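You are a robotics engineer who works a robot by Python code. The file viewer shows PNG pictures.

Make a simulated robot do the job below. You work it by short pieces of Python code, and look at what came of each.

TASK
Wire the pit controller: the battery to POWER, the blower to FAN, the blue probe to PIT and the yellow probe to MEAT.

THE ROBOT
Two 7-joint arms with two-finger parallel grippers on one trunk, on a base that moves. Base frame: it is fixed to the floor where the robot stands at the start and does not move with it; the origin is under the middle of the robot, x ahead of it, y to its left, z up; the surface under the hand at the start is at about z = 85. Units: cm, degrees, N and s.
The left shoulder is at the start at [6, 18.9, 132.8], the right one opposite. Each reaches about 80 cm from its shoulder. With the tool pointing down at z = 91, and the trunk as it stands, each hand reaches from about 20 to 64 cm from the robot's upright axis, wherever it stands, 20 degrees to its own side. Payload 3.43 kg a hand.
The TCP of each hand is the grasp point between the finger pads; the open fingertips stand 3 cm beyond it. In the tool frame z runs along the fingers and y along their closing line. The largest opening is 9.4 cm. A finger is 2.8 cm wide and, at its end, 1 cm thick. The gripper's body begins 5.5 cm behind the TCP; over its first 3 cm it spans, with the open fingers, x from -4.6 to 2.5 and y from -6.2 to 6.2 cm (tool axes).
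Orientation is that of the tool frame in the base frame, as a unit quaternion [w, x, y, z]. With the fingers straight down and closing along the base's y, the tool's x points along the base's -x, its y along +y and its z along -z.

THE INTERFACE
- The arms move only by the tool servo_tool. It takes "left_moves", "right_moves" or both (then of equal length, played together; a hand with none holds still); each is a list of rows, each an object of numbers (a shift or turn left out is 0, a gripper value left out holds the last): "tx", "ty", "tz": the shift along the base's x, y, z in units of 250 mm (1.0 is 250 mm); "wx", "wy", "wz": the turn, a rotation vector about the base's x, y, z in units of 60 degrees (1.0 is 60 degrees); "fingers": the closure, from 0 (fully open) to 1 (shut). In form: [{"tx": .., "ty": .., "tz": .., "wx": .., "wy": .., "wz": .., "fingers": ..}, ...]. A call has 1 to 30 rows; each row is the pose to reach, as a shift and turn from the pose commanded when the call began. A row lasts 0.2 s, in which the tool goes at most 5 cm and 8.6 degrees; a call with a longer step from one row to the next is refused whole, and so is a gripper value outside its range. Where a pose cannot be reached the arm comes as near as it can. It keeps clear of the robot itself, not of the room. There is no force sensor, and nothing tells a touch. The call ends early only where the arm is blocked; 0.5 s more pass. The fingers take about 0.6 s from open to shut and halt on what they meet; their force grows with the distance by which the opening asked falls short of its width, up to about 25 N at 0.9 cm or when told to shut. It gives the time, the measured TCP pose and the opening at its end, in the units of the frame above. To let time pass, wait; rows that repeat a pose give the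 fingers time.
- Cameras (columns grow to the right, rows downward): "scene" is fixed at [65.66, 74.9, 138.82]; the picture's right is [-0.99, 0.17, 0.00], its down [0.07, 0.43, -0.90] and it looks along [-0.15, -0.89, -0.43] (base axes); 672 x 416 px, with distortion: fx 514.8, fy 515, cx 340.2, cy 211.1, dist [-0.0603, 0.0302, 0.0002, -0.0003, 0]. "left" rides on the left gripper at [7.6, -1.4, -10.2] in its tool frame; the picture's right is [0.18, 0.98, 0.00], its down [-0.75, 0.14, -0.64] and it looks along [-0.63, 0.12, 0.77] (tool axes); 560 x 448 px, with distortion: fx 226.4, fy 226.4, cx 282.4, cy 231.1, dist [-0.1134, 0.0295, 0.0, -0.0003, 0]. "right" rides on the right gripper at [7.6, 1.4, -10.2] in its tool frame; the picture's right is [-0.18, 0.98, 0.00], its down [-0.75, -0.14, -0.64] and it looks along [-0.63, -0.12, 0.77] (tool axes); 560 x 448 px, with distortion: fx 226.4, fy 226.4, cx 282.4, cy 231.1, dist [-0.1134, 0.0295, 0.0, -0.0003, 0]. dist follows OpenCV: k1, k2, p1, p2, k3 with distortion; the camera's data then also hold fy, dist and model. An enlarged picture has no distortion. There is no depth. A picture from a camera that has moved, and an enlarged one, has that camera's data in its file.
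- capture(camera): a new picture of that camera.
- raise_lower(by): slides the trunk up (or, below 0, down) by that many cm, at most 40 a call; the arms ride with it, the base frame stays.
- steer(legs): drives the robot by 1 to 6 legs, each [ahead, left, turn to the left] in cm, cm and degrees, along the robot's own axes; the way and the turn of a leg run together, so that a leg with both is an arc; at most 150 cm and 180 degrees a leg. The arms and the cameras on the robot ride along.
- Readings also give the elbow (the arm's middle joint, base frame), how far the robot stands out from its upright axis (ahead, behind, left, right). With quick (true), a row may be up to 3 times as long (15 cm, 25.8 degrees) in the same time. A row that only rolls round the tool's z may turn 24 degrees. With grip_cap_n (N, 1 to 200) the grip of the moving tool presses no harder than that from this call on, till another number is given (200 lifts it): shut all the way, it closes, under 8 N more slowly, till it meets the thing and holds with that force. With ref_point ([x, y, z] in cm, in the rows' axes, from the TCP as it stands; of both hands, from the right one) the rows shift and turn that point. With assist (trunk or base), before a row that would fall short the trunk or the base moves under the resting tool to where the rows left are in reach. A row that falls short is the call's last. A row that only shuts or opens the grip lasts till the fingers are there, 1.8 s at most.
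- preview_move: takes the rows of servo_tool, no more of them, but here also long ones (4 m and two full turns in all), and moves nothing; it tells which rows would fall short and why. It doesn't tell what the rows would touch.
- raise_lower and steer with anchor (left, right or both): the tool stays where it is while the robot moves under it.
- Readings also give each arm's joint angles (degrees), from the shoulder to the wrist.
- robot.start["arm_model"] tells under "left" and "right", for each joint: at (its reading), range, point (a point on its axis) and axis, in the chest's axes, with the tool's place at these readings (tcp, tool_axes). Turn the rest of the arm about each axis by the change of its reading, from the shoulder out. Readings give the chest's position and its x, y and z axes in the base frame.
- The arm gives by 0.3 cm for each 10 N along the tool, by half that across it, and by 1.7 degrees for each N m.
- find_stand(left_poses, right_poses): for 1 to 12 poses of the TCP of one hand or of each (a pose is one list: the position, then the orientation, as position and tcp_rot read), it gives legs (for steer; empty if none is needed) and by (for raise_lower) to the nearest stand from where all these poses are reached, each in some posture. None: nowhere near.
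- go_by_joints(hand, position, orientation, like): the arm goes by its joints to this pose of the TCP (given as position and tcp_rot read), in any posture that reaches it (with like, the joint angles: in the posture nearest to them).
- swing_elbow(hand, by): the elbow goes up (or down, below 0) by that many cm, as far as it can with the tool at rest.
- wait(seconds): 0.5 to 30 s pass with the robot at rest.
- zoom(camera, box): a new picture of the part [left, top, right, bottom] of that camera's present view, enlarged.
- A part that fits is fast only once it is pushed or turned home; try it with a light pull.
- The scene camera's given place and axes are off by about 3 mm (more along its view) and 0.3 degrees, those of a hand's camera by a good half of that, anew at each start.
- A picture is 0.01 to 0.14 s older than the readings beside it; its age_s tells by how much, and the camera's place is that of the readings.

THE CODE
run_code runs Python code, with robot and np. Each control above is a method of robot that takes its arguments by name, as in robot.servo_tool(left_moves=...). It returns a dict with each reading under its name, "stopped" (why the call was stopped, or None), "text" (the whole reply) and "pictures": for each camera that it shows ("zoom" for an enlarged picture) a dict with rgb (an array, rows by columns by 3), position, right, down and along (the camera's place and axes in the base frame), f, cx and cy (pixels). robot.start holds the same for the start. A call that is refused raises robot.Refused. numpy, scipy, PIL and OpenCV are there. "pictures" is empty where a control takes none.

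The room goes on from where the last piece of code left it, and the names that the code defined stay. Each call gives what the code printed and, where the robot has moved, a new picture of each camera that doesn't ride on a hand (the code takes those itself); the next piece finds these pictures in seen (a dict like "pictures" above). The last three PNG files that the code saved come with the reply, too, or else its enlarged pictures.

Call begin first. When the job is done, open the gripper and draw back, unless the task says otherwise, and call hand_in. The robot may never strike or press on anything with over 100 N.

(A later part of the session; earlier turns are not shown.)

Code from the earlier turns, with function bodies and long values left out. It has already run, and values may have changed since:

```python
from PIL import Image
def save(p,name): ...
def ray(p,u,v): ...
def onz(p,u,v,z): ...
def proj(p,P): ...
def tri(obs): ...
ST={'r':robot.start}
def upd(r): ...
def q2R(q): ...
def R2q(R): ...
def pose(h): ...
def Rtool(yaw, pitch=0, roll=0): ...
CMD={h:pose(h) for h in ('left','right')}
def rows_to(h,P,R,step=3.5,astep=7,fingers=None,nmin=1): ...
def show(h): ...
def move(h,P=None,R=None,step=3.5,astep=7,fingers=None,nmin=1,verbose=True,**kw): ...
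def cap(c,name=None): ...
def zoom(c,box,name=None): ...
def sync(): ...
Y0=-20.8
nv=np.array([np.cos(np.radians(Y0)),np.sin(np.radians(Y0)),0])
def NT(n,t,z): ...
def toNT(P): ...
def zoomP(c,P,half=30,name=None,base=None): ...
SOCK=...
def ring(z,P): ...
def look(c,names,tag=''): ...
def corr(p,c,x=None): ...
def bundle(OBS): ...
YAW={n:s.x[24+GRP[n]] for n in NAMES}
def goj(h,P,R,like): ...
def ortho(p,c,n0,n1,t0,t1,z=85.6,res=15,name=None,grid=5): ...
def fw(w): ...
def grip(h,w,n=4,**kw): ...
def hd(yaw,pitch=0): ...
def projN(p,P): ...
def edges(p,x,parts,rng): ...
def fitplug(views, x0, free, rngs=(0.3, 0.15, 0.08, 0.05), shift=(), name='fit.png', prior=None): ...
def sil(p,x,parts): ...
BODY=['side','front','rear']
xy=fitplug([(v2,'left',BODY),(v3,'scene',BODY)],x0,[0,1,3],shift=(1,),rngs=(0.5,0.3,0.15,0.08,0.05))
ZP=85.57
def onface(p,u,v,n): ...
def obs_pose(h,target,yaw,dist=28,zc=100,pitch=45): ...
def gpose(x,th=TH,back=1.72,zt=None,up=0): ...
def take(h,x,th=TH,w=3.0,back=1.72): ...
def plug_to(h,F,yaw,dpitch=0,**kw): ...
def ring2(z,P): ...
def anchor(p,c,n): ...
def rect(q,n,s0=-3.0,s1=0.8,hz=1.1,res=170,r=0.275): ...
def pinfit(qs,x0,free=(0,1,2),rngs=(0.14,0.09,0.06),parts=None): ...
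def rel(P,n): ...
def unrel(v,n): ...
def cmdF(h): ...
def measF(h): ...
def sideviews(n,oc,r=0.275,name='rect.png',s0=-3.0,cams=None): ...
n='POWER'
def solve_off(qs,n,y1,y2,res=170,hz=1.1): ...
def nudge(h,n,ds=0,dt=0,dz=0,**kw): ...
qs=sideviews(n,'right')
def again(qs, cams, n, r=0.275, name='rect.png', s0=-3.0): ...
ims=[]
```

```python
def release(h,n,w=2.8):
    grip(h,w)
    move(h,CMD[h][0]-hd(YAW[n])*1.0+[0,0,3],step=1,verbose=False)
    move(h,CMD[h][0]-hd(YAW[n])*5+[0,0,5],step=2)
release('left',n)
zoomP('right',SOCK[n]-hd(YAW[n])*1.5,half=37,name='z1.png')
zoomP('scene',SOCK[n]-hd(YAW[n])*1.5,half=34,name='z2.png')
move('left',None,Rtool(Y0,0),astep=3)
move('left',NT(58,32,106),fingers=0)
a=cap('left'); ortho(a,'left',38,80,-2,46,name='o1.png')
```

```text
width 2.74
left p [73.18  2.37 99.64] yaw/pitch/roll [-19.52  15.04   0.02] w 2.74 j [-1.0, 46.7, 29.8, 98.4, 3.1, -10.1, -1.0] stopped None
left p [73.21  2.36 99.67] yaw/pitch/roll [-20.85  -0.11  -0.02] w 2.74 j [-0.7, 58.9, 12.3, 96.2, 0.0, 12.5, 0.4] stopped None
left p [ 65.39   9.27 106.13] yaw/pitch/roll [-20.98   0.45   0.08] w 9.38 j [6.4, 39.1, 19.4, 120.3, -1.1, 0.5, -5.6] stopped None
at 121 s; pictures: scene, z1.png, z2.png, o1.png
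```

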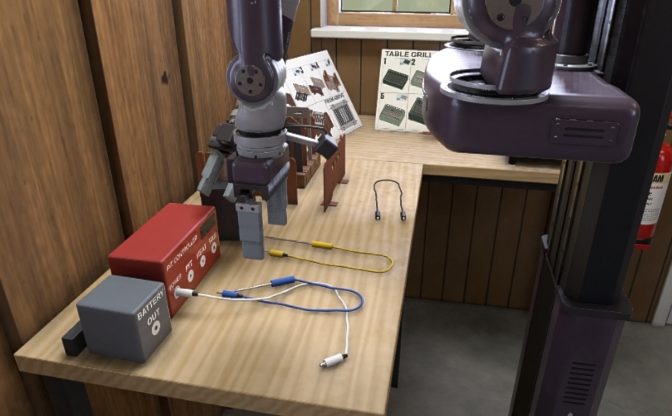

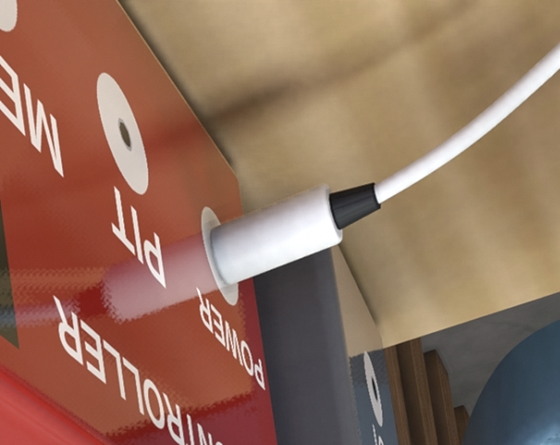

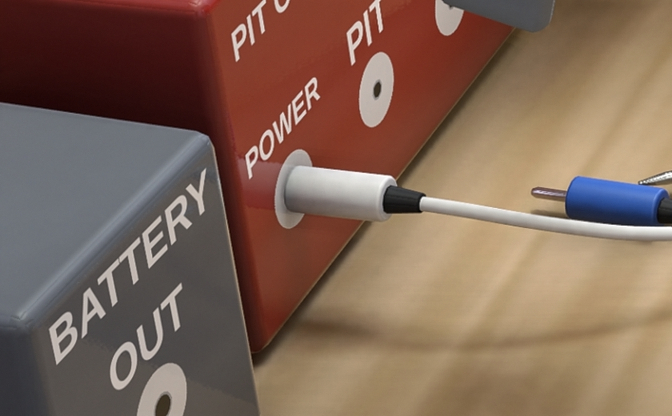

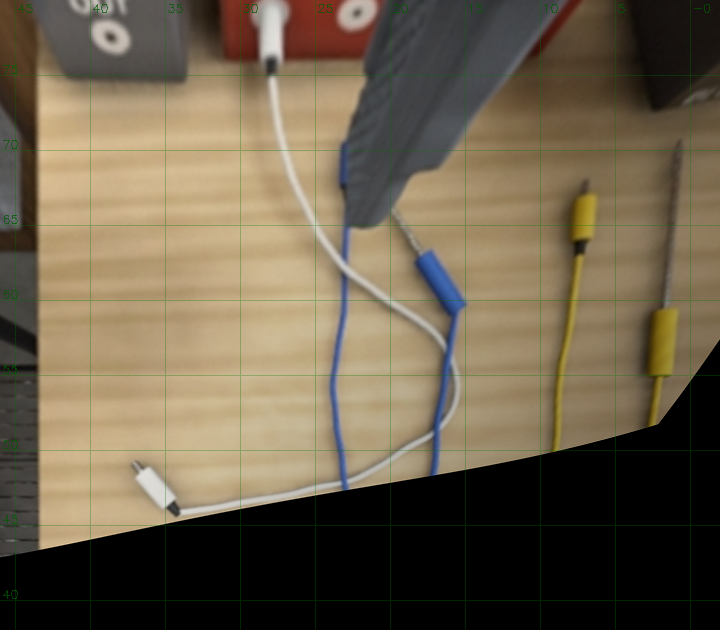

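```python
def xinit(F,yaw,r=0.275,l=0.95): return np.concatenate([[F[0],F[1],ZP],[yaw,0,0.64,2.78,r,l]])
def locate(h,x,half=48,rngs=(0.5,0.3,0.15,0.08,0.05)):
    v=zoomP(h,x[:3]-hd(x[3])*1.2,half=half,name='z2.png')
    return fitplug([(v,h,BODY)],x,[0,1,3],rngs=rngs)
x0=xinit(NT(48.8,36.6,0),Y0+42)
move('left',NT(50,34,98),Rtool(Y0+42,0),fingers=fw(3.6))
P,R=gpose(x0,up=4); move('left',P,R,step=1.5,astep=4)
xw=locate('left',x0)
```

```text
left p [58.74 13.95 97.9 ] yaw/pitch/roll [21.09  0.18  0.32] w 3.66 j [13.5, 49.8, 31.8, 119.0, 0.8, -20.7, 27.6] stopped None
left p [56.13 16.12 92.26] yaw/pitch/roll [21.2  15.16 -0.27] w 3.66 j [10.8, 62.1, 44.0, 111.4, 9.8, -51.2, 23.9] stopped None
fit F [58.32 17.02 85.57] NT [48.47 36.62 85.57] yaw,pitch [20.13  0.  ] R,L,r,l [0.64, 2.78, 0.275, 0.95] med res 0.002 shift []
at 125 s; pictures: scene, z2.png, fit.png
```

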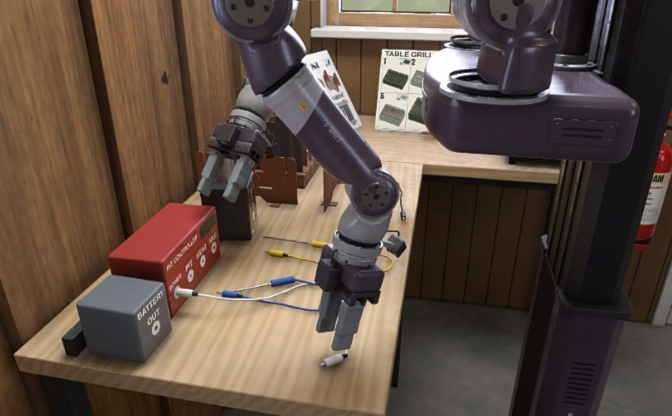

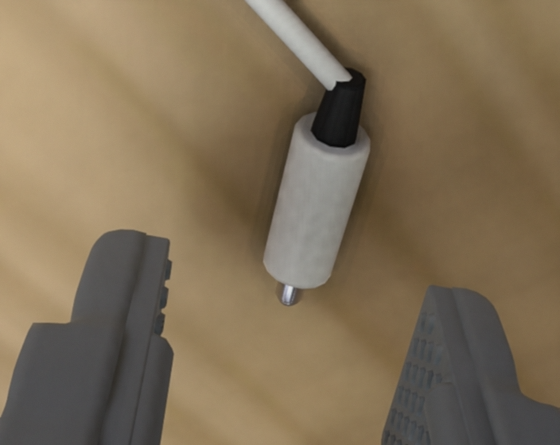

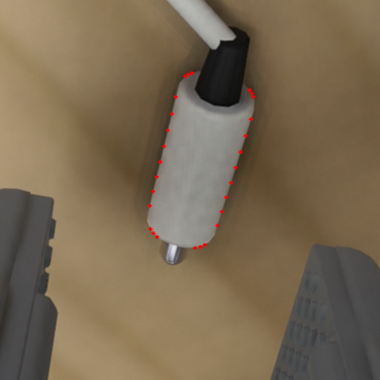

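```python
take('left',xw)
n='OUT'
plug_to('left',xw[:3]+[0,0,3.4],xw[3],step=1)
plug_to('left',unrel([-5,0,0.1],n),YAW[n],step=1.0,astep=3)
P,R=obs_pose('right',SOCK[n],YAW[n]+71,dist=31,zc=104)
print(toNT(P),robot.preview_move(right_moves=rows_to('right',P,R))['text'])
move('right',P,R,step=2)
b=cap('right','b.png')
```

```text
left p [55.86 16.14 88.26] yaw/pitch/roll [20.   15.16 -0.11] w 3.0 j [11.6, 70.1, 44.2, 103.3, 9.2, -51.2, 22.5] stopped None
  cmd [55.97 16.16 88.21]
width 1.18
left p [55.82 16.17 88.26] yaw/pitch/roll [20.11 14.93 -0.08] w 1.18 j [11.6, 70.0, 44.1, 103.3, 9.3, -51.0, 22.5] stopped None
left p [55.94 16.2  91.5 ] yaw/pitch/roll [20.   15.04 -0.09] w 1.18 j [11.9, 63.1, 44.9, 109.9, 9.1, -51.7, 22.4] stopped None
left p [76.24 11.82 91.53] yaw/pitch/roll [-22.82  15.38  -0.06] w 1.18 j [16.1, 67.4, 23.0, 88.6, -19.1, -14.6, 0.9] stopped None
[ 69.25  20.09 102.16] every row is in reach
right p [ 71.76  -5.63 102.26] yaw/pitch/roll [48.33 44.96 -0.07] w 5.02 j [-24.0, 67.2, 7.5, 96.0, 127.5, 38.9, -169.9] stopped None
at 136 s; pictures: scene, b.png
```

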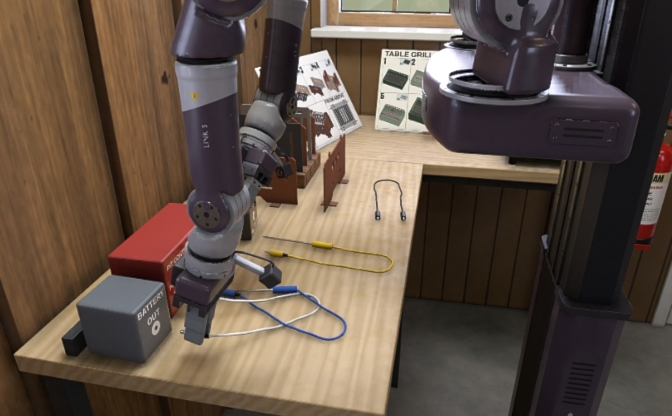

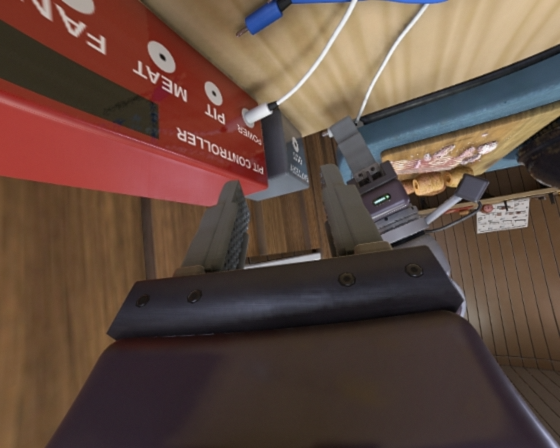

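```python
plug_to('left',unrel([-1.6,0,0.12],n),YAW[n],step=0.8)
qs=sideviews(n,'right')
print(rel(measF('left'),n))
```

```text
left p [79.32 10.36 91.53] yaw/pitch/roll [-22.79  15.25  -0.09] w 1.18 j [14.3, 72.1, 15.9, 85.3, -28.3, -9.1, 12.2] stopped None
[-1.57 -0.07  0.03]
at 138 s; pictures: scene, rect.png
```

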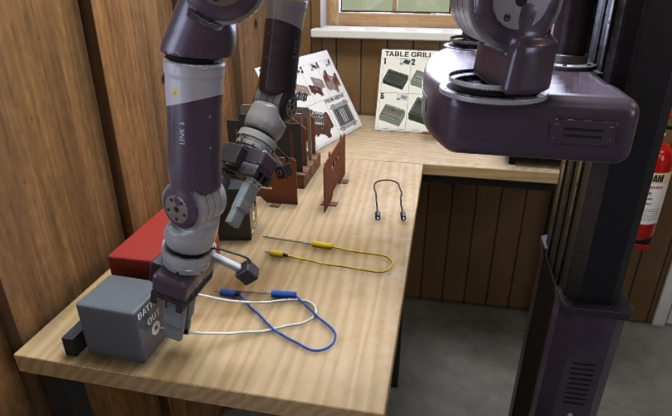

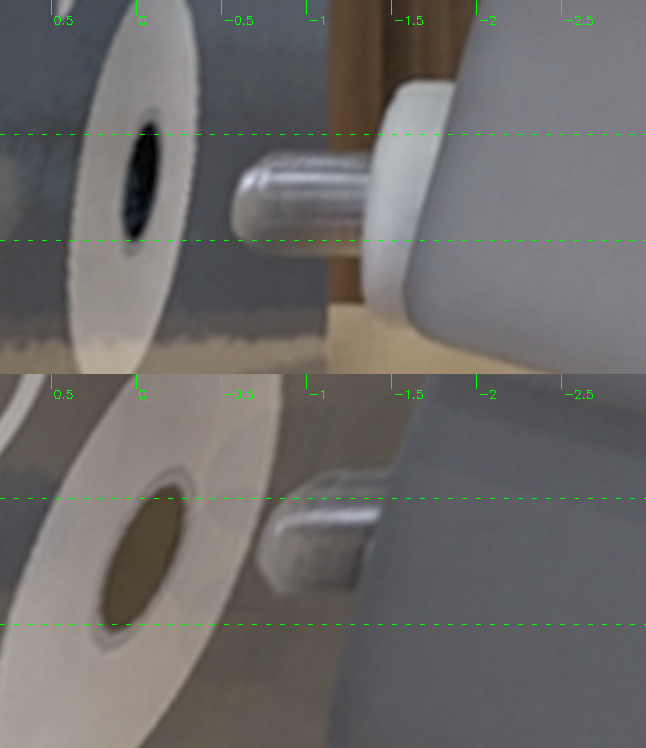

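```python
d=solve_off(qs,n,208,535); print(d)
nudge('left',n,0.25,-d[0],-d[1],nmin=2)
q2=again(qs,('right','scene'),n)
print(rel(measF('left'),n),rel(cmdF('left'),n))
```

```text
[-0.19 -0.02]
left p [79.58 10.53 91.61] yaw/pitch/roll [-22.79  15.25  -0.09] w 1.18 j [14.5, 72.7, 14.7, 85.5, -30.2, -8.7, 13.9] stopped None
[-1.4   0.18  0.11] [-1.35  0.19  0.14]
at 139 s; pictures: scene, rect.png
```

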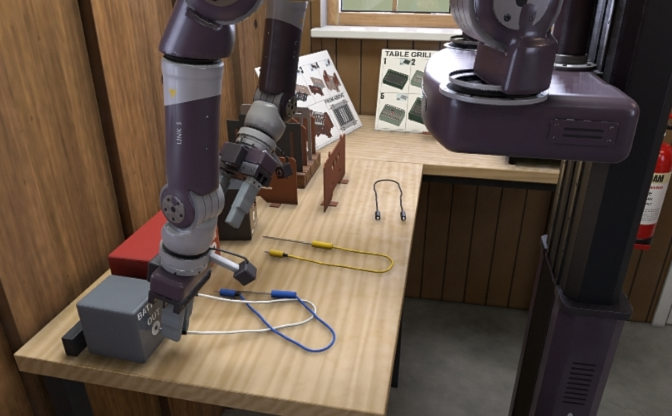

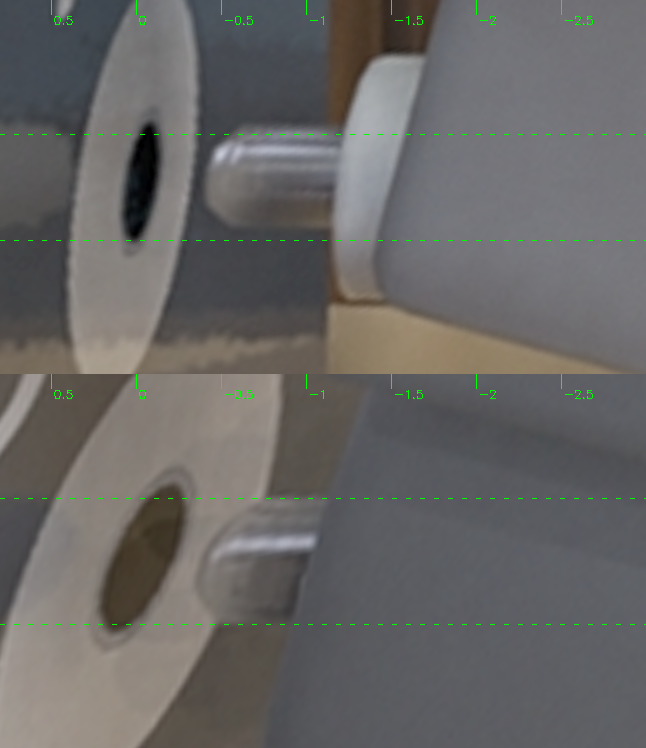

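```python
def pushseq(h,n,steps,cams,r=0.275,s0=-1.0,s1=1.2):
    rows=[]
    for ds in steps:
        nudge(h,n,ds,step=0.15,verbose=False,nmin=2)
        q2=again(qs,cams,n,r=r)
        rows.append(rect(q2[0],n,s0=s0,s1=s1,r=r,res=150))
        print('meas',rel(measF(h),n),'cmd',rel(cmdF(h),n),'w',ST['r'][h+'_width'])
    show(h)
    Image.fromarray(np.hstack(rows)).save('seq.png')
pushseq('left',n,(0.8,0.4,0.3,0.25),('right','scene'))
```

```text
meas [-0.76  0.05  0.13] cmd [-0.55  0.19  0.14] w 1.18
meas [-0.4   0.17  0.17] cmd [-0.15  0.19  0.14] w 1.18
meas [-0.28  0.12  0.06] cmd [0.15 0.19 0.14] w 1.18
meas [0.   0.01 0.09] cmd [0.4  0.19 0.14] w 1.18
left p [80.82  9.81 91.61] yaw/pitch/roll [-22.68  14.79  -0.08] w 1.18 j [13.7, 77.5, 6.4, 86.5, -40.2, -6.1, 24.8] stopped None
at 143 s; pictures: scene, rect.png, seq.png
```

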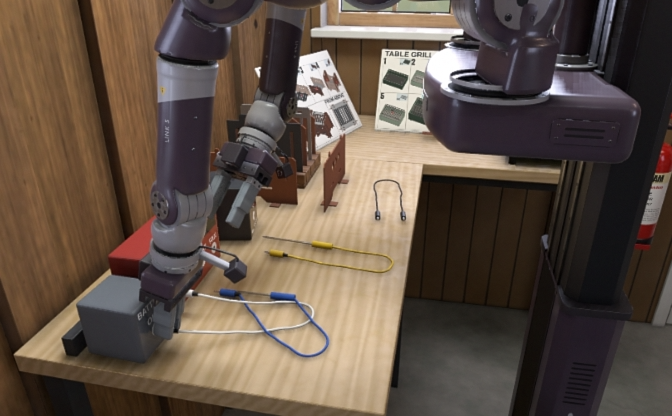

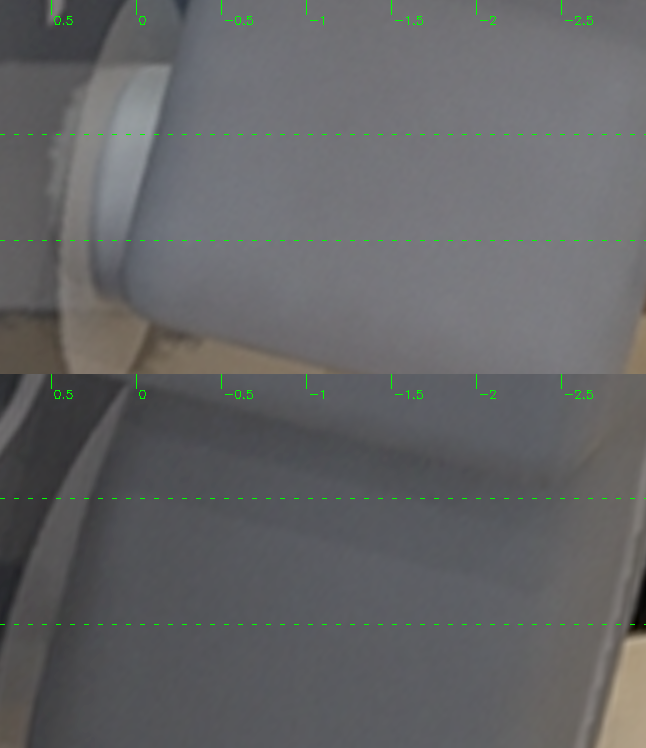

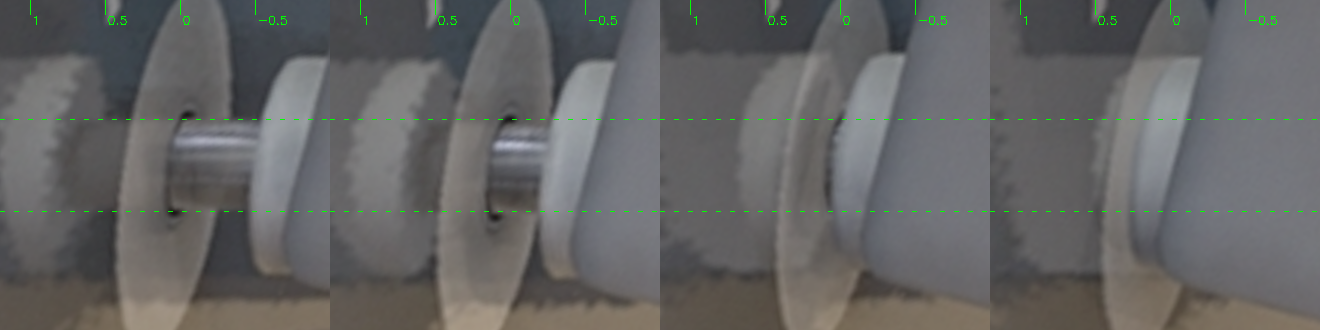

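```python
pushseq('left',n,(0.17,-0.5,-0.18,0.18),('right','scene'))
```

```text
meas [0.   0.01 0.09] cmd [0.57 0.19 0.14] w 1.18
meas [-0.01  0.01  0.09] cmd [0.07 0.19 0.14] w 1.18
meas [-0.01  0.02  0.08] cmd [-0.11  0.19  0.14] w 1.18
meas [-0.01  0.02  0.08] cmd [0.07 0.19 0.14] w 1.18
left p [80.81  9.83 91.6 ] yaw/pitch/roll [-22.68  15.01  -0.04] w 1.18 j [13.9, 76.4, 8.4, 85.9, -37.8, -6.8, 22.2] stopped None
at 146 s; pictures: scene, rect.png, seq.png
```

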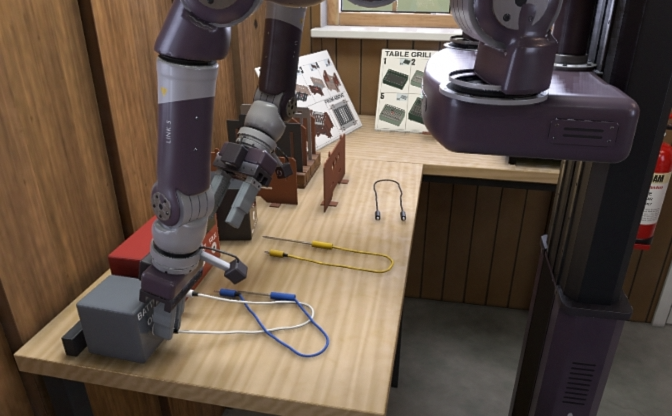

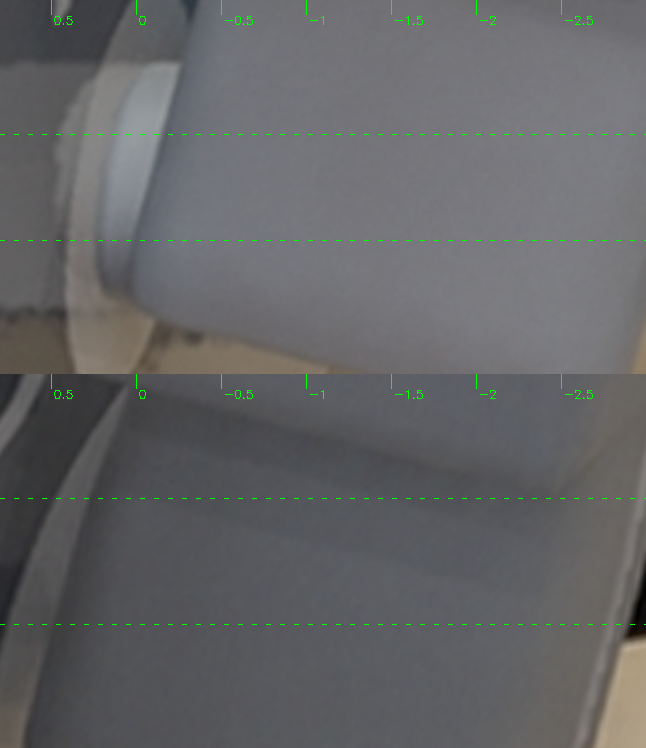

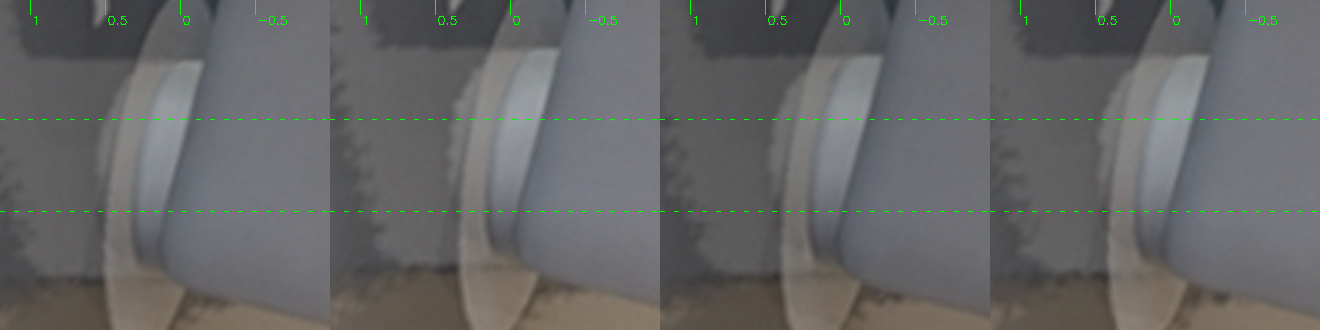

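```python
release('left',n)
zoomP('right',SOCK[n]-hd(YAW[n])*1.5,half=37,name='z1.png')
zoomP('scene',SOCK[n]-hd(YAW[n])*1.5,half=50,name='z2.png')
move('left',None,Rtool(Y0,0),astep=3)
move('right',NT(64,8,112))
move('right',NT(56,-12,114),Rtool(Y0+10,0))
move('left',NT(58,20,112),fingers=0)
a=cap('left'); ortho(a,'left',38,80,-8,46,name='o1.png')
```

```text
width 2.79
left p [75.17 12.28 99.63] yaw/pitch/roll [-22.69  15.12  -0.01] w 2.79 j [16.8, 52.2, 23.2, 101.9, -23.1, -12.6, 4.4] stopped None
!! clock: 150.6
left_position: [75.17, 12.28, 99.64]
left_tcp_rot: [0.057, 0.185, 0.981, -0.007]
left_width: 2.79
left_joint angles: [14.9, 66.7, -5.0, 112.7, -49.5, -1.7, 34.0]
left_elbow: [66.68, 13.34, 146.91]
left hand out of reach, approached as far as the arm can: row 5 (row 5: the arm can't take that pose from this posture; short by 0.1 cm and 4.0 degrees)
right_position: [71.82, -5.69, 102.21]
right_tcp_rot: [0.349, -0.378, 0.843, 0.156]
right_width: 5.02
right_joint angles: [-24.0, 67.2, 7.5, 96.0, 127.5, 38.9, -169.9]
right_elbow: [53.99, -17.18, 142.87]
left joints allow a turn about the tool's z of: [270.0, -130.0]
trunk travel left (down, up): [-93.2, 5.8]
robot x, y, heading: [23.97, 1.29, -20.7]
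stands out: [51.2, 25.4, 33.3, 27.4]
chest position: [24.68, 0.95, 135.97]
chest axes: [[0.9358, -0.3526, -0.0021], [0.3526, 0.9358, -0.0009], [0.0023, 0.0001, 1.0]]
left p [75.17 12.28 99.64] yaw/pitch/roll [-21.38   6.57   0.42] w 2.79 j [14.9, 66.7, -5.0, 112.7, -49.5, -1.7, 34.0] stopped None
right p [ 62.58 -15.05 112.11] yaw/pitch/roll [48.28 45.03 -0.21] w 5.02 j [-6.9, 31.0, 33.6, 109.4, 112.6, 42.6, -172.5] stopped None
right p [ 48.11 -31.1  113.97] yaw/pitch/roll [-10.67  -0.15   0.33] w 5.02 j [6.2, 38.9, -12.8, 145.4, 1.9, 8.5, -17.9] stopped None
left p [ 61.3   -1.92 112.09] yaw/pitch/roll [-21.39   6.68   0.45] w 9.38 j [-17.9, 16.0, 36.6, 114.7, -21.6, 6.8, 38.6] stopped None
at 157 s; pictures: scene, z1.png, z2.png, o1.png
```

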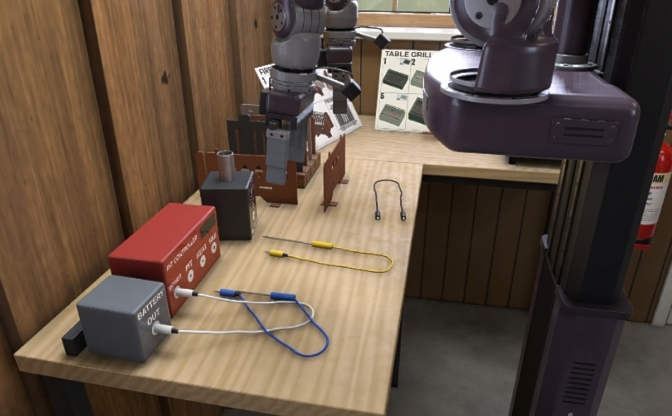

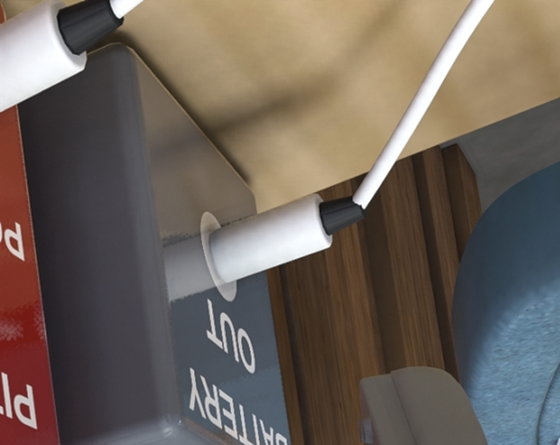

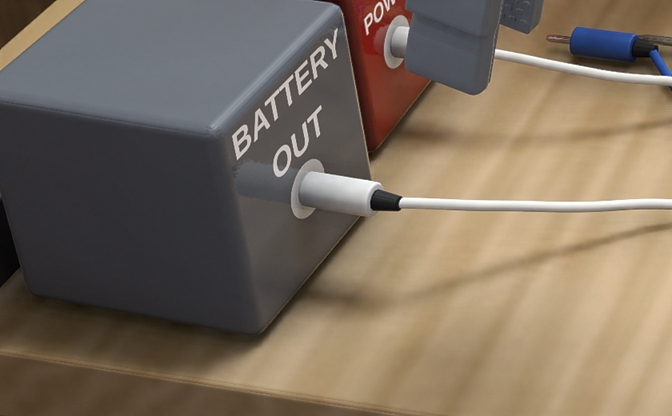

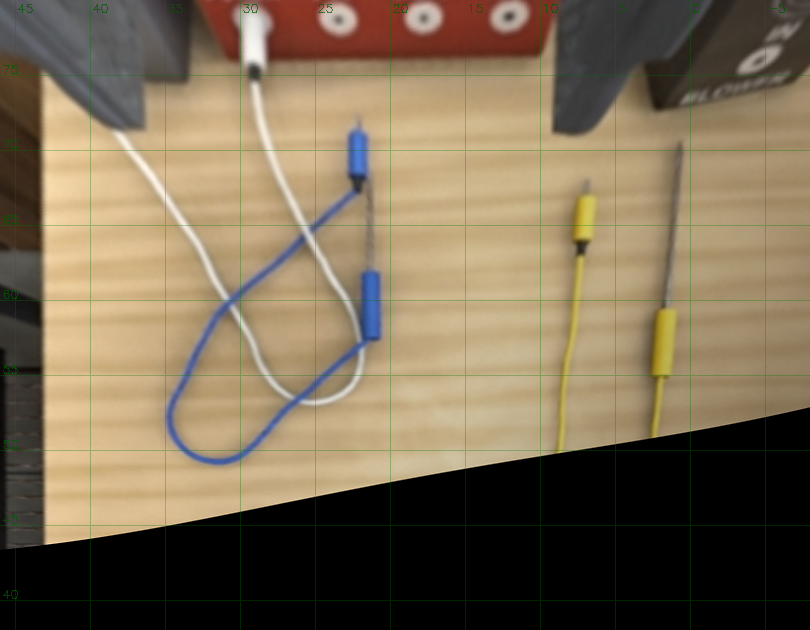

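```python
move('left',None,Rtool(Y0,0),astep=3)
x0=xinit(xy[:3],xy[3],0.16,1.35)
P,R=gpose(x0,th=0,up=5); move('left',P,R,fingers=fw(3.6))
xy=locate('left',x0)
take('left',xy,th=0)
plug_to('left',xy[:3]+[0,0,2.5],xy[3],step=1)
plug_to('left',NT(70,16.6,ZP+2.5),Y0+8,step=1.2)
zoom('scene',[190,220,400,350],'z1.png')
```

```text
left p [ 61.36  -1.79 111.94] yaw/pitch/roll [-20.87  -0.04   0.23] w 9.38 j [-16.2, 25.2, 24.1, 117.2, -1.1, 13.4, 17.2] stopped None
left p [ 63.14 -16.32  92.91] yaw/pitch/roll [-25.54   0.04   0.36] w 3.55 j [-30.7, 69.5, 19.5, 73.8, -1.2, 17.4, 26.8] stopped None
fit F [ 64.62 -17.19  85.57] NT [66.51  6.88 85.57] yaw,pitch [-25.59   0.  ] R,L,r,l [0.64, 2.78, 0.16, 1.35] med res 0.002 shift []
left p [ 63.19 -16.44  88.02] yaw/pitch/roll [-25.54   0.04   0.36] w 2.99 j [-30.8, 79.4, 18.0, 65.2, -1.1, 17.5, 26.9] stopped None
  cmd [ 63.07 -16.45  88.03]
width 1.18
left p [ 63.12 -16.46  88.07] yaw/pitch/roll [-25.65   0.09   0.14] w 1.18 j [-30.8, 79.4, 18.0, 65.2, -0.6, 17.3, 26.4] stopped None
left p [ 63.02 -16.39  90.4 ] yaw/pitch/roll [-25.65  -0.19   0.31] w 1.18 j [-30.9, 74.1, 19.1, 69.5, -1.1, 17.3, 27.0] stopped None
left p [69.69 -8.93 90.31] yaw/pitch/roll [-12.74   0.1    0.13] w 1.18 j [-17.1, 73.2, 20.4, 70.6, -0.8, 15.7, 25.7] stopped None
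at 167 s; pictures: scene, z2.png, fit.png, z1.png
```

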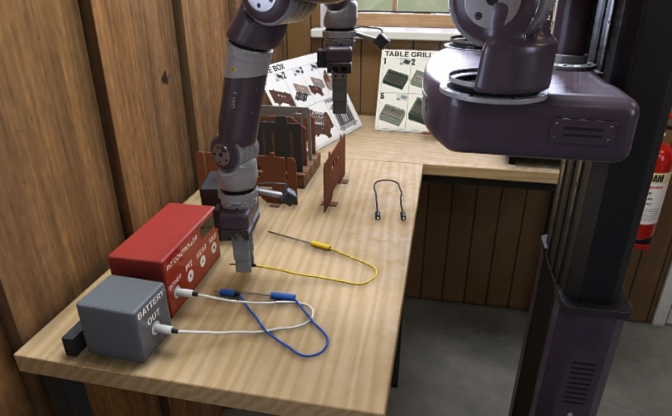

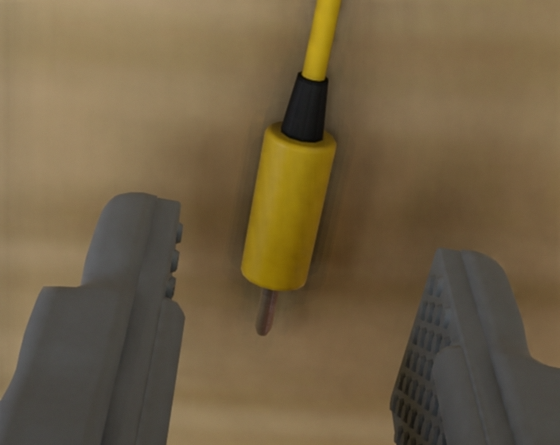

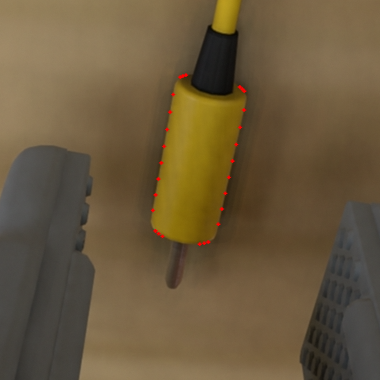

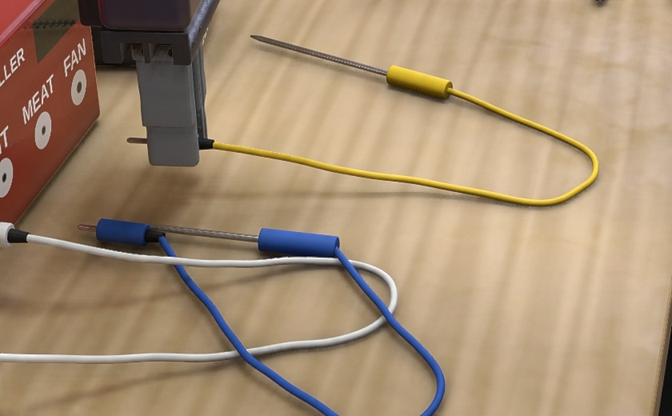

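```python
plug_to('left',NT(70,16.6,ZP+0.08),Y0+8,step=0.8)
grip('left',2.5)
move('left',CMD['left'][0]+[0,0,8]-nv*2,step=2)
move('left',NT(60,28,112),Rtool(Y0,0))
x0=xinit(NT(47.3,-13.2,0),Y0+97)
rows=rows_to('right',NT(47.5,-15,100),Rtool(Y0+97,0)); print(robot.preview_move(right_moves=rows)['text'])
move('right',NT(47.5,-15,104),Rtool(Y0+97,0),fingers=fw(3.6))
move('right',NT(47.5,-15,94))
xk=locate('right',x0)
```

```text
left p [69.56 -8.89 88.21] yaw/pitch/roll [-12.74   0.1    0.13] w 1.18 j [-17.1, 78.0, 19.6, 66.5, -0.8, 15.8, 25.7] stopped None
width 2.47
left p [67.8  -8.22 95.95] yaw/pitch/roll [-12.74   0.1    0.13] w 2.47 j [-18.0, 60.1, 24.0, 82.2, -1.0, 13.6, 26.8] stopped None
left p [ 66.07   5.1  111.75] yaw/pitch/roll [-20.62   0.25  -0.07] w 2.47 j [-0.9, 24.5, 26.8, 113.8, 0.5, 14.6, 0.4] stopped None
every row is in reach
right p [ 39.02 -30.94 104.06] yaw/pitch/roll [75.94 -0.02  0.16] w 3.61 j [16.9, 51.1, 6.0, 146.7, -0.1, -23.7, -113.4] stopped None
right p [ 38.97 -30.63  94.17] yaw/pitch/roll [75.94  0.05  0.25] w 3.61 j [16.7, 70.1, 11.5, 130.4, -0.1, -31.8, -113.1] stopped None
fit F [ 39.37 -29.    85.57] NT [ 47.1  -13.13  85.57] yaw,pitch [78.04  0.  ] R,L,r,l [0.64, 2.78, 0.275, 0.95] med res 0.008 shift []
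at 178 s; pictures: scene, z2.png, fit.png
```

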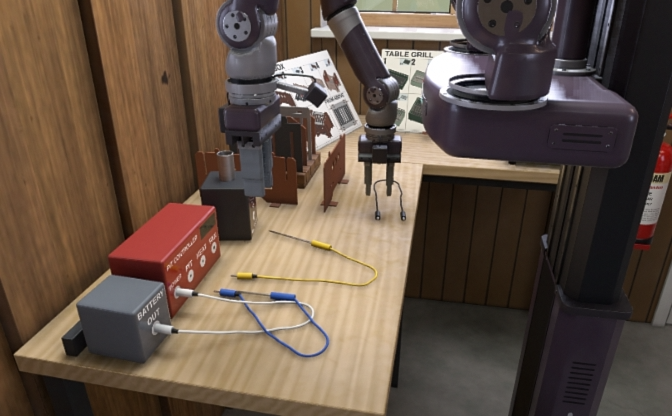

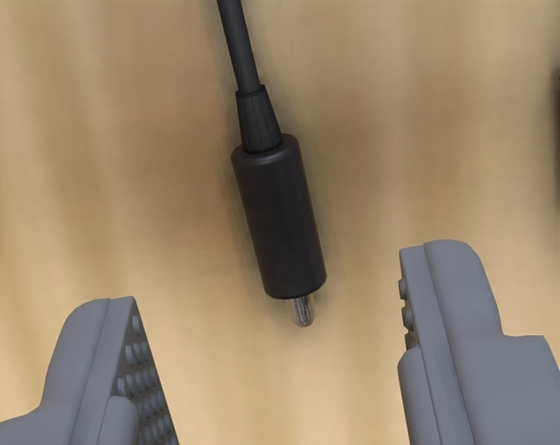

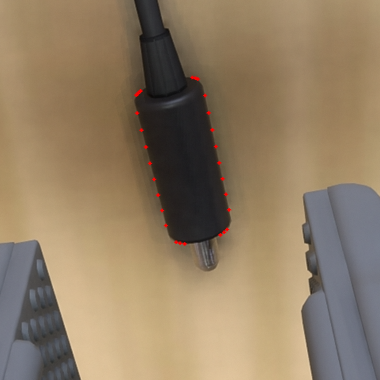

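```python
r=upd(robot.raise_lower(by=3.5)); sync()
P,R=gpose(xk,th=18,up=4); move('right',P,R,step=1.5,astep=4)
xk=locate('right',xk,rngs=(0.3,0.15,0.08,0.05))
take('right',xk,th=18)
plug_to('right',xk[:3]+[0,0,5],xk[3],step=1)
plug_to('right',NT(49,0,92),Y0+75,step=1.2,astep=3)
zoom('scene',[230,150,450,290],'z1.png')
```

```text
right p [ 38.92 -31.76  92.34] yaw/pitch/roll [78.09 18.33 -0.05] w 3.61 j [33.0, 83.6, 2.9, 118.0, -48.8, -18.2, -85.8] stopped None
fit F [ 39.28 -28.85  85.57] NT [ 46.96 -13.02  85.57] yaw,pitch [78.12  0.  ] R,L,r,l [0.64, 2.78, 0.275, 0.95] med res 0.006 shift []
right p [ 38.81 -31.38  88.23] yaw/pitch/roll [77.93 17.85 -0.08] w 3.0 j [32.6, 90.5, 3.5, 110.4, -47.7, -18.2, -86.5] stopped None
  cmd [ 38.73 -31.44  88.22]
width 1.18
right p [ 38.81 -31.36  88.26] yaw/pitch/roll [77.93 17.85 -0.08] w 1.18 j [32.5, 90.4, 3.5, 110.5, -47.7, -18.2, -86.4] stopped None
right p [ 38.66 -31.46  93.22] yaw/pitch/roll [77.93 17.85 -0.08] w 1.18 j [32.7, 80.7, 5.2, 119.1, -46.4, -18.6, -87.9] stopped None
right p [ 44.14 -19.48  94.63] yaw/pitch/roll [54.35 17.9  -0.14] w 1.18 j [-1.9, 78.6, 12.2, 125.7, -24.6, -44.8, -54.2] stopped None
at 188 s; pictures: scene, z2.png, fit.png, z1.png
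```

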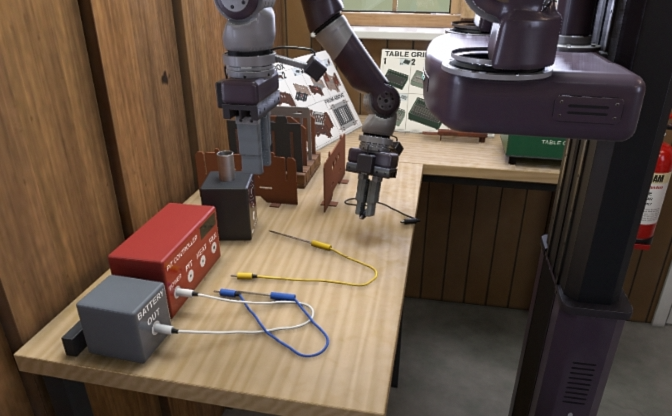

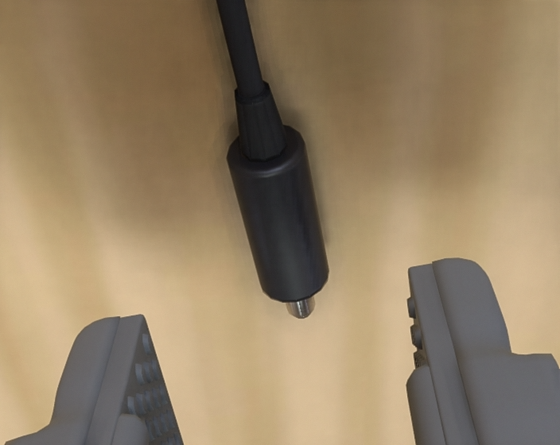

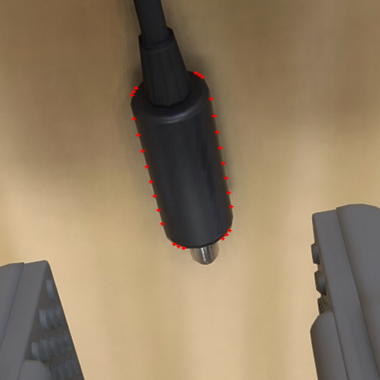

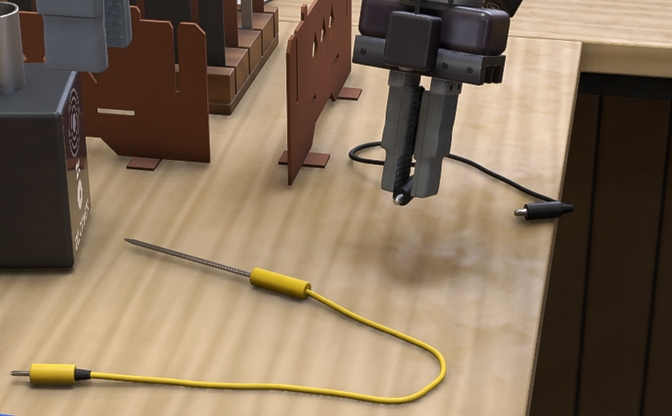

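```python
z=zoom('scene',[325,170,437,240],'z1.png')
b=cap('right','b.png')
ortho(b,'right',32,66,-32,6,name='o1.png')
zc=corr(z,'scene')
```

```text
at 188 s; pictures: z1.png, b.png, o1.png
```

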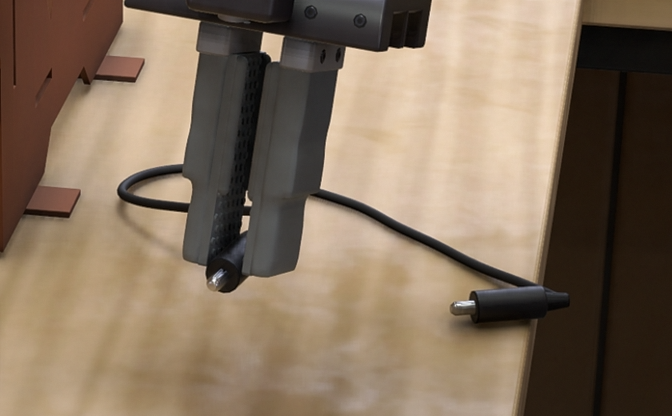

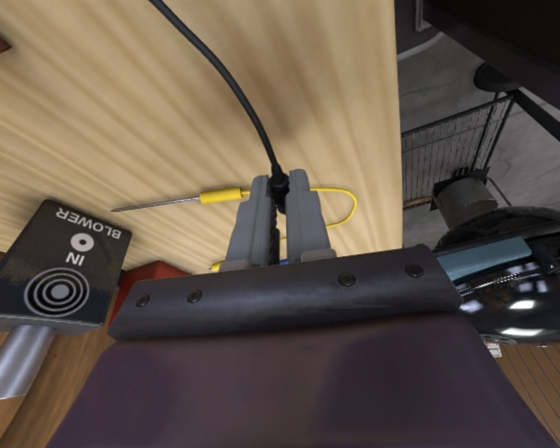

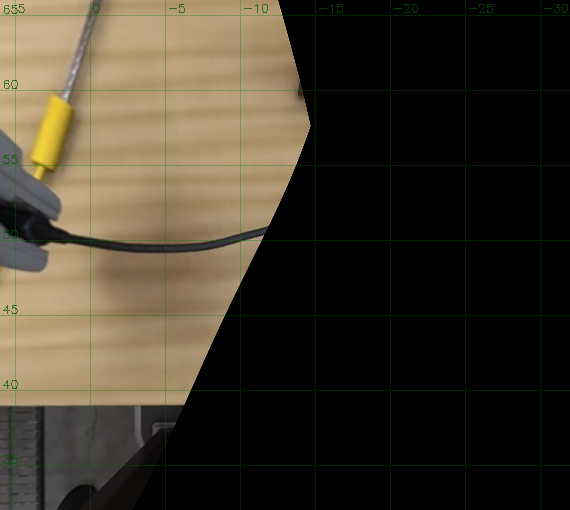

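```python
for nm,(u,v,zz) in dict(tip=(452,308,85.57),F=(476,305,85.57),rear=(545,301,85.57),tail=(568,300,85.57),c1=(520,280,85.3),c2=(420,240,85.3),c3=(320,195,85.3),c4=(185,168,85.5),c5=(122,190,86),c6=(185,206,86),foot=(55,213,85),edge=(535,320,85)).items():
    print(nm,toNT(onz(zc,u,v,zz)))
```

```text
tip [ 41.93 -12.45  85.57]
F [ 41.04 -12.9   85.57]
rear [ 38.45 -13.79  85.57]
tail [ 37.59 -14.06  85.57]
c1 [ 39.57 -16.01  85.3 ]
c2 [ 43.82 -18.88  85.3 ]
c3 [ 48.38 -22.42  85.3 ]
c4 [ 54.32 -23.56  85.5 ]
c5 [ 56.31 -19.72  86.  ]
c6 [ 53.48 -18.7   86.  ]
foot [ 59.01 -19.05  85.  ]
edge [ 38.76 -13.21  85.  ]
at 188 s; pictures: none, as the robot has not moved
```

```python
ims=[]
for F in (NT(49.5,-1.5,90),NT(50,-3,87.7),NT(50.3,-4,ZP+0.05)):
    plug_to('right',F,Y0+78,step=0.6,astep=2)
    ims.append(zoom('scene',[325,170,437,240])['rgb'])
Image.fromarray(np.vstack(ims)).save('seq.png')
```

```text
right p [ 44.34 -21.26  92.67] yaw/pitch/roll [57.17 18.32 -0.29] w 1.18 j [3.6, 81.7, 11.5, 121.1, -28.1, -41.0, -59.0] stopped None
right p [ 44.36 -22.82  90.41] yaw/pitch/roll [57.17 18.32 -0.29] w 1.18 j [7.8, 85.5, 10.9, 116.0, -30.3, -38.2, -60.7] stopped None
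right p [ 44.09 -23.77  88.39] yaw/pitch/roll [57.28 18.32 -0.31] w 1.18 j [10.6, 89.1, 10.4, 111.4, -32.1, -36.2, -61.4] stopped None
at 192 s; pictures: scene, seq.png
```

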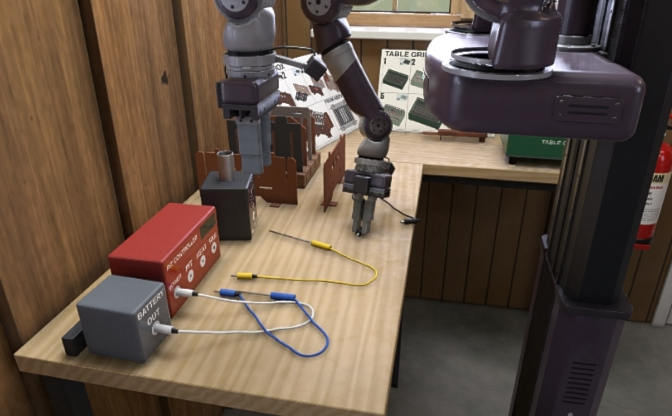

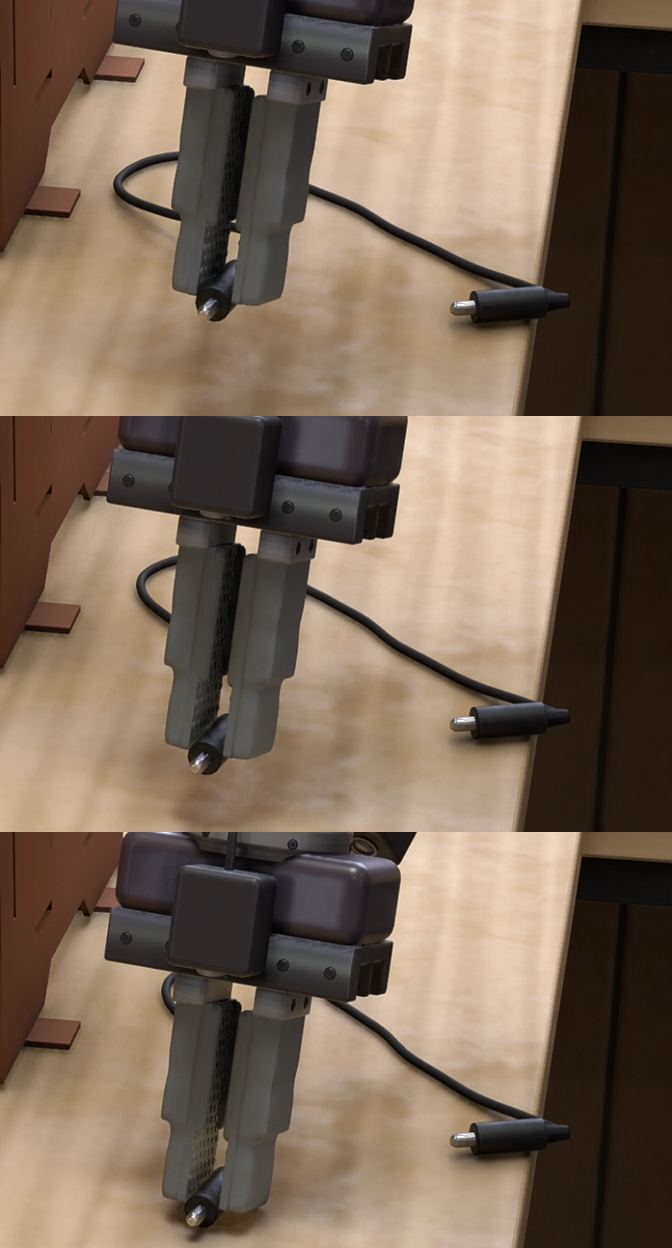

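```python
grip('right',2.5)
move('right',CMD['right'][0]+[0,0,10],step=2)
move('right',None,Rtool(Y0+50,0),astep=5)
xd=xinit(NT(41.04,-12.9,0),Y0+19)
P,R=gpose(xd,th=0,back=0.5,up=6)
print(robot.preview_move(right_moves=rows_to('right',P,R))['text'])
P,R=gpose(xd,th=0,back=0.5,up=0)
print(robot.preview_move(right_moves=rows_to('right',P,R))['text'])
zoom('scene',[325,170,437,240],'z1.png')
```

```text
width 2.46
right p [ 44.09 -23.83  98.33] yaw/pitch/roll [57.16 18.13 -0.17] w 2.46 j [10.5, 69.9, 12.5, 128.9, -31.7, -36.5, -61.7] stopped None
right p [ 44.25 -23.64  98.43] yaw/pitch/roll [29.32 -0.    0.  ] w 2.46 j [-7.1, 69.8, 7.6, 131.1, 0.1, -28.5, -42.9] stopped None
every row is in reach
every row is in reach
at 196 s; pictures: scene, z1.png
```

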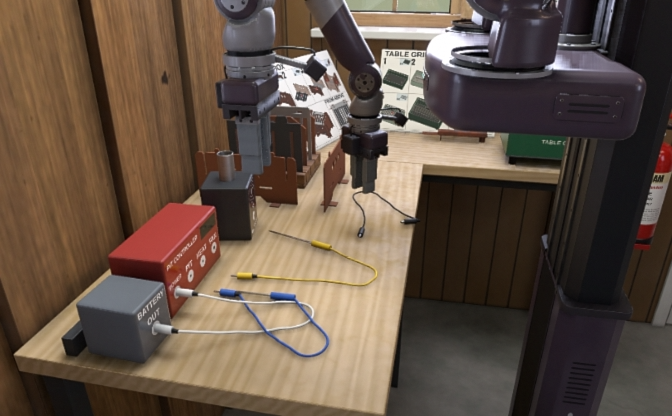

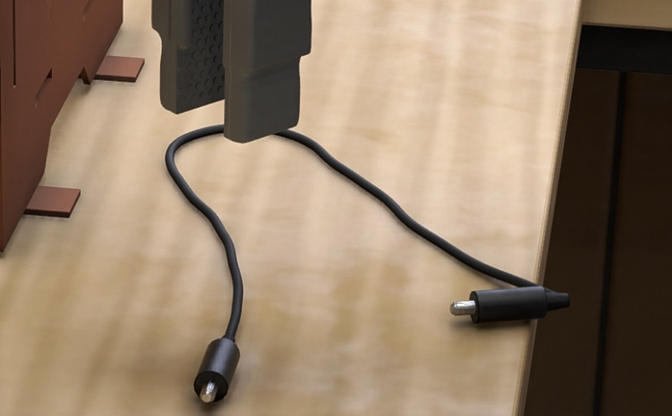

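```python
P,R=gpose(xd,th=0,back=0.5,up=5)
move('right',P,R,step=2,astep=5,fingers=fw(3.6))
xd=locate('right',xd,half=55)
v=zoomP('right',xd[:3]-hd(xd[3])*1.2,half=55)
ortho(v,'right',35,45,-19,-8,z=85.3,res=60,name='o1.png',grid=1)
```

```text
right p [ 33.24 -26.62  93.17] yaw/pitch/roll [-1.72  0.12 -0.23] w 3.56 j [17.2, 83.5, 18.5, 127.0, 0.2, -49.3, -36.2] stopped None
fit F [ 33.95 -26.14  85.57] NT [ 41.02 -12.38  85.57] yaw,pitch [0.35 0.  ] R,L,r,l [0.64, 2.78, 0.275, 0.95] med res 0.014 shift []
at 198 s; pictures: scene, z2.png, fit.png, o1.png
```

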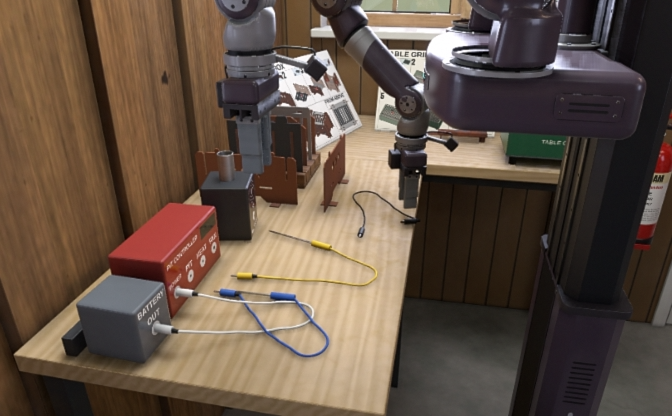

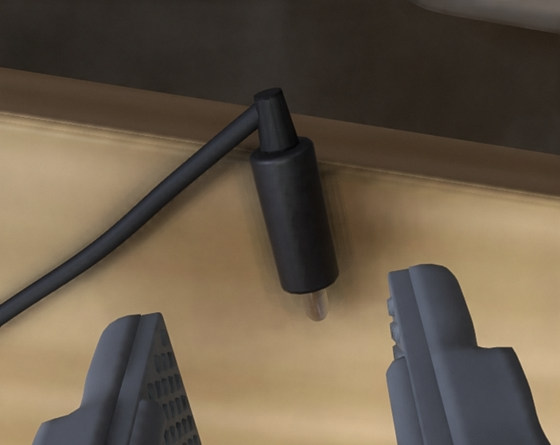

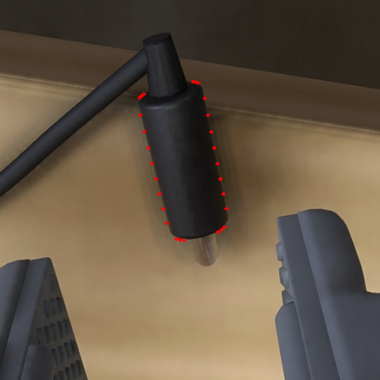

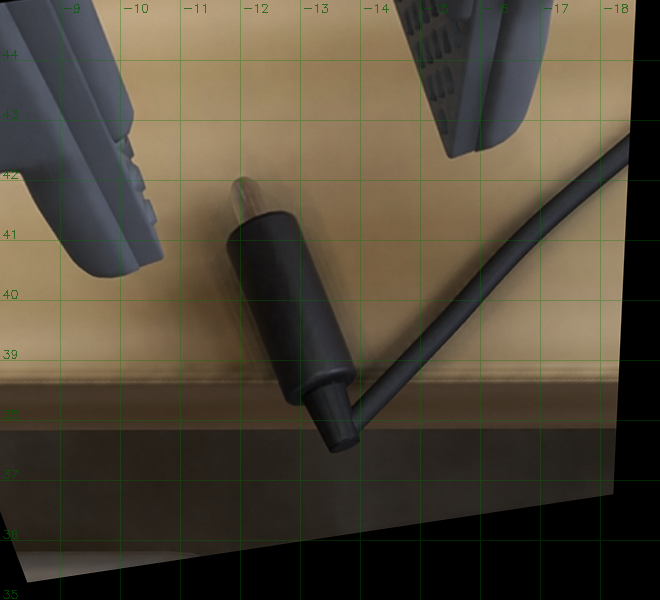

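```python
take('right',xd,th=0,w=2.4,back=0.55)
plug_to('right',xd[:3]+[0,0,2],xd[3],step=1)
plug_to('right',NT(44.5,-7,88),Y0+55,step=0.8,astep=4)
im1=zoom('scene',[300,165,450,280])['rgb']
plug_to('right',NT(45.5,0,88),Y0+70,step=0.8,astep=4)
im2=zoom('scene',[300,165,450,280])['rgb']
Image.fromarray(np.vstack([im1,im2])).save('seq.png')
b=cap('right'); ortho(b,'right',34,62,-24,12,name='o1.png',res=20)
```

```text
right p [ 33.4  -26.    88.16] yaw/pitch/roll [ 0.46 -0.12 -0.11] w 2.38 j [15.2, 91.6, 18.1, 117.0, 0.2, -46.8, -36.6] stopped None
  cmd [ 33.4  -26.14  88.03]
width 1.16
right p [ 33.38 -26.05  88.17] yaw/pitch/roll [ 0.46 -0.11  0.  ] w 1.16 j [15.5, 91.6, 18.0, 117.0, 0.2, -46.7, -36.9] stopped None
right p [ 33.39 -26.09  90.09] yaw/pitch/roll [ 0.46 -0.11  0.  ] w 1.16 j [15.5, 89.5, 16.1, 122.5, 0.2, -48.3, -36.9] stopped None
right p [ 38.47 -22.73  90.43] yaw/pitch/roll [34.33  0.04 -0.25] w 1.16 j [-6.5, 85.8, 14.3, 121.1, 0.2, -41.4, -48.7] stopped None
right p [ 42.11 -16.67  90.55] yaw/pitch/roll [49.44  0.06 -0.15] w 1.16 j [-26.9, 83.7, 12.2, 118.4, 0.1, -34.5, -43.3] stopped None
at 209 s; pictures: scene, seq.png, o1.png
```

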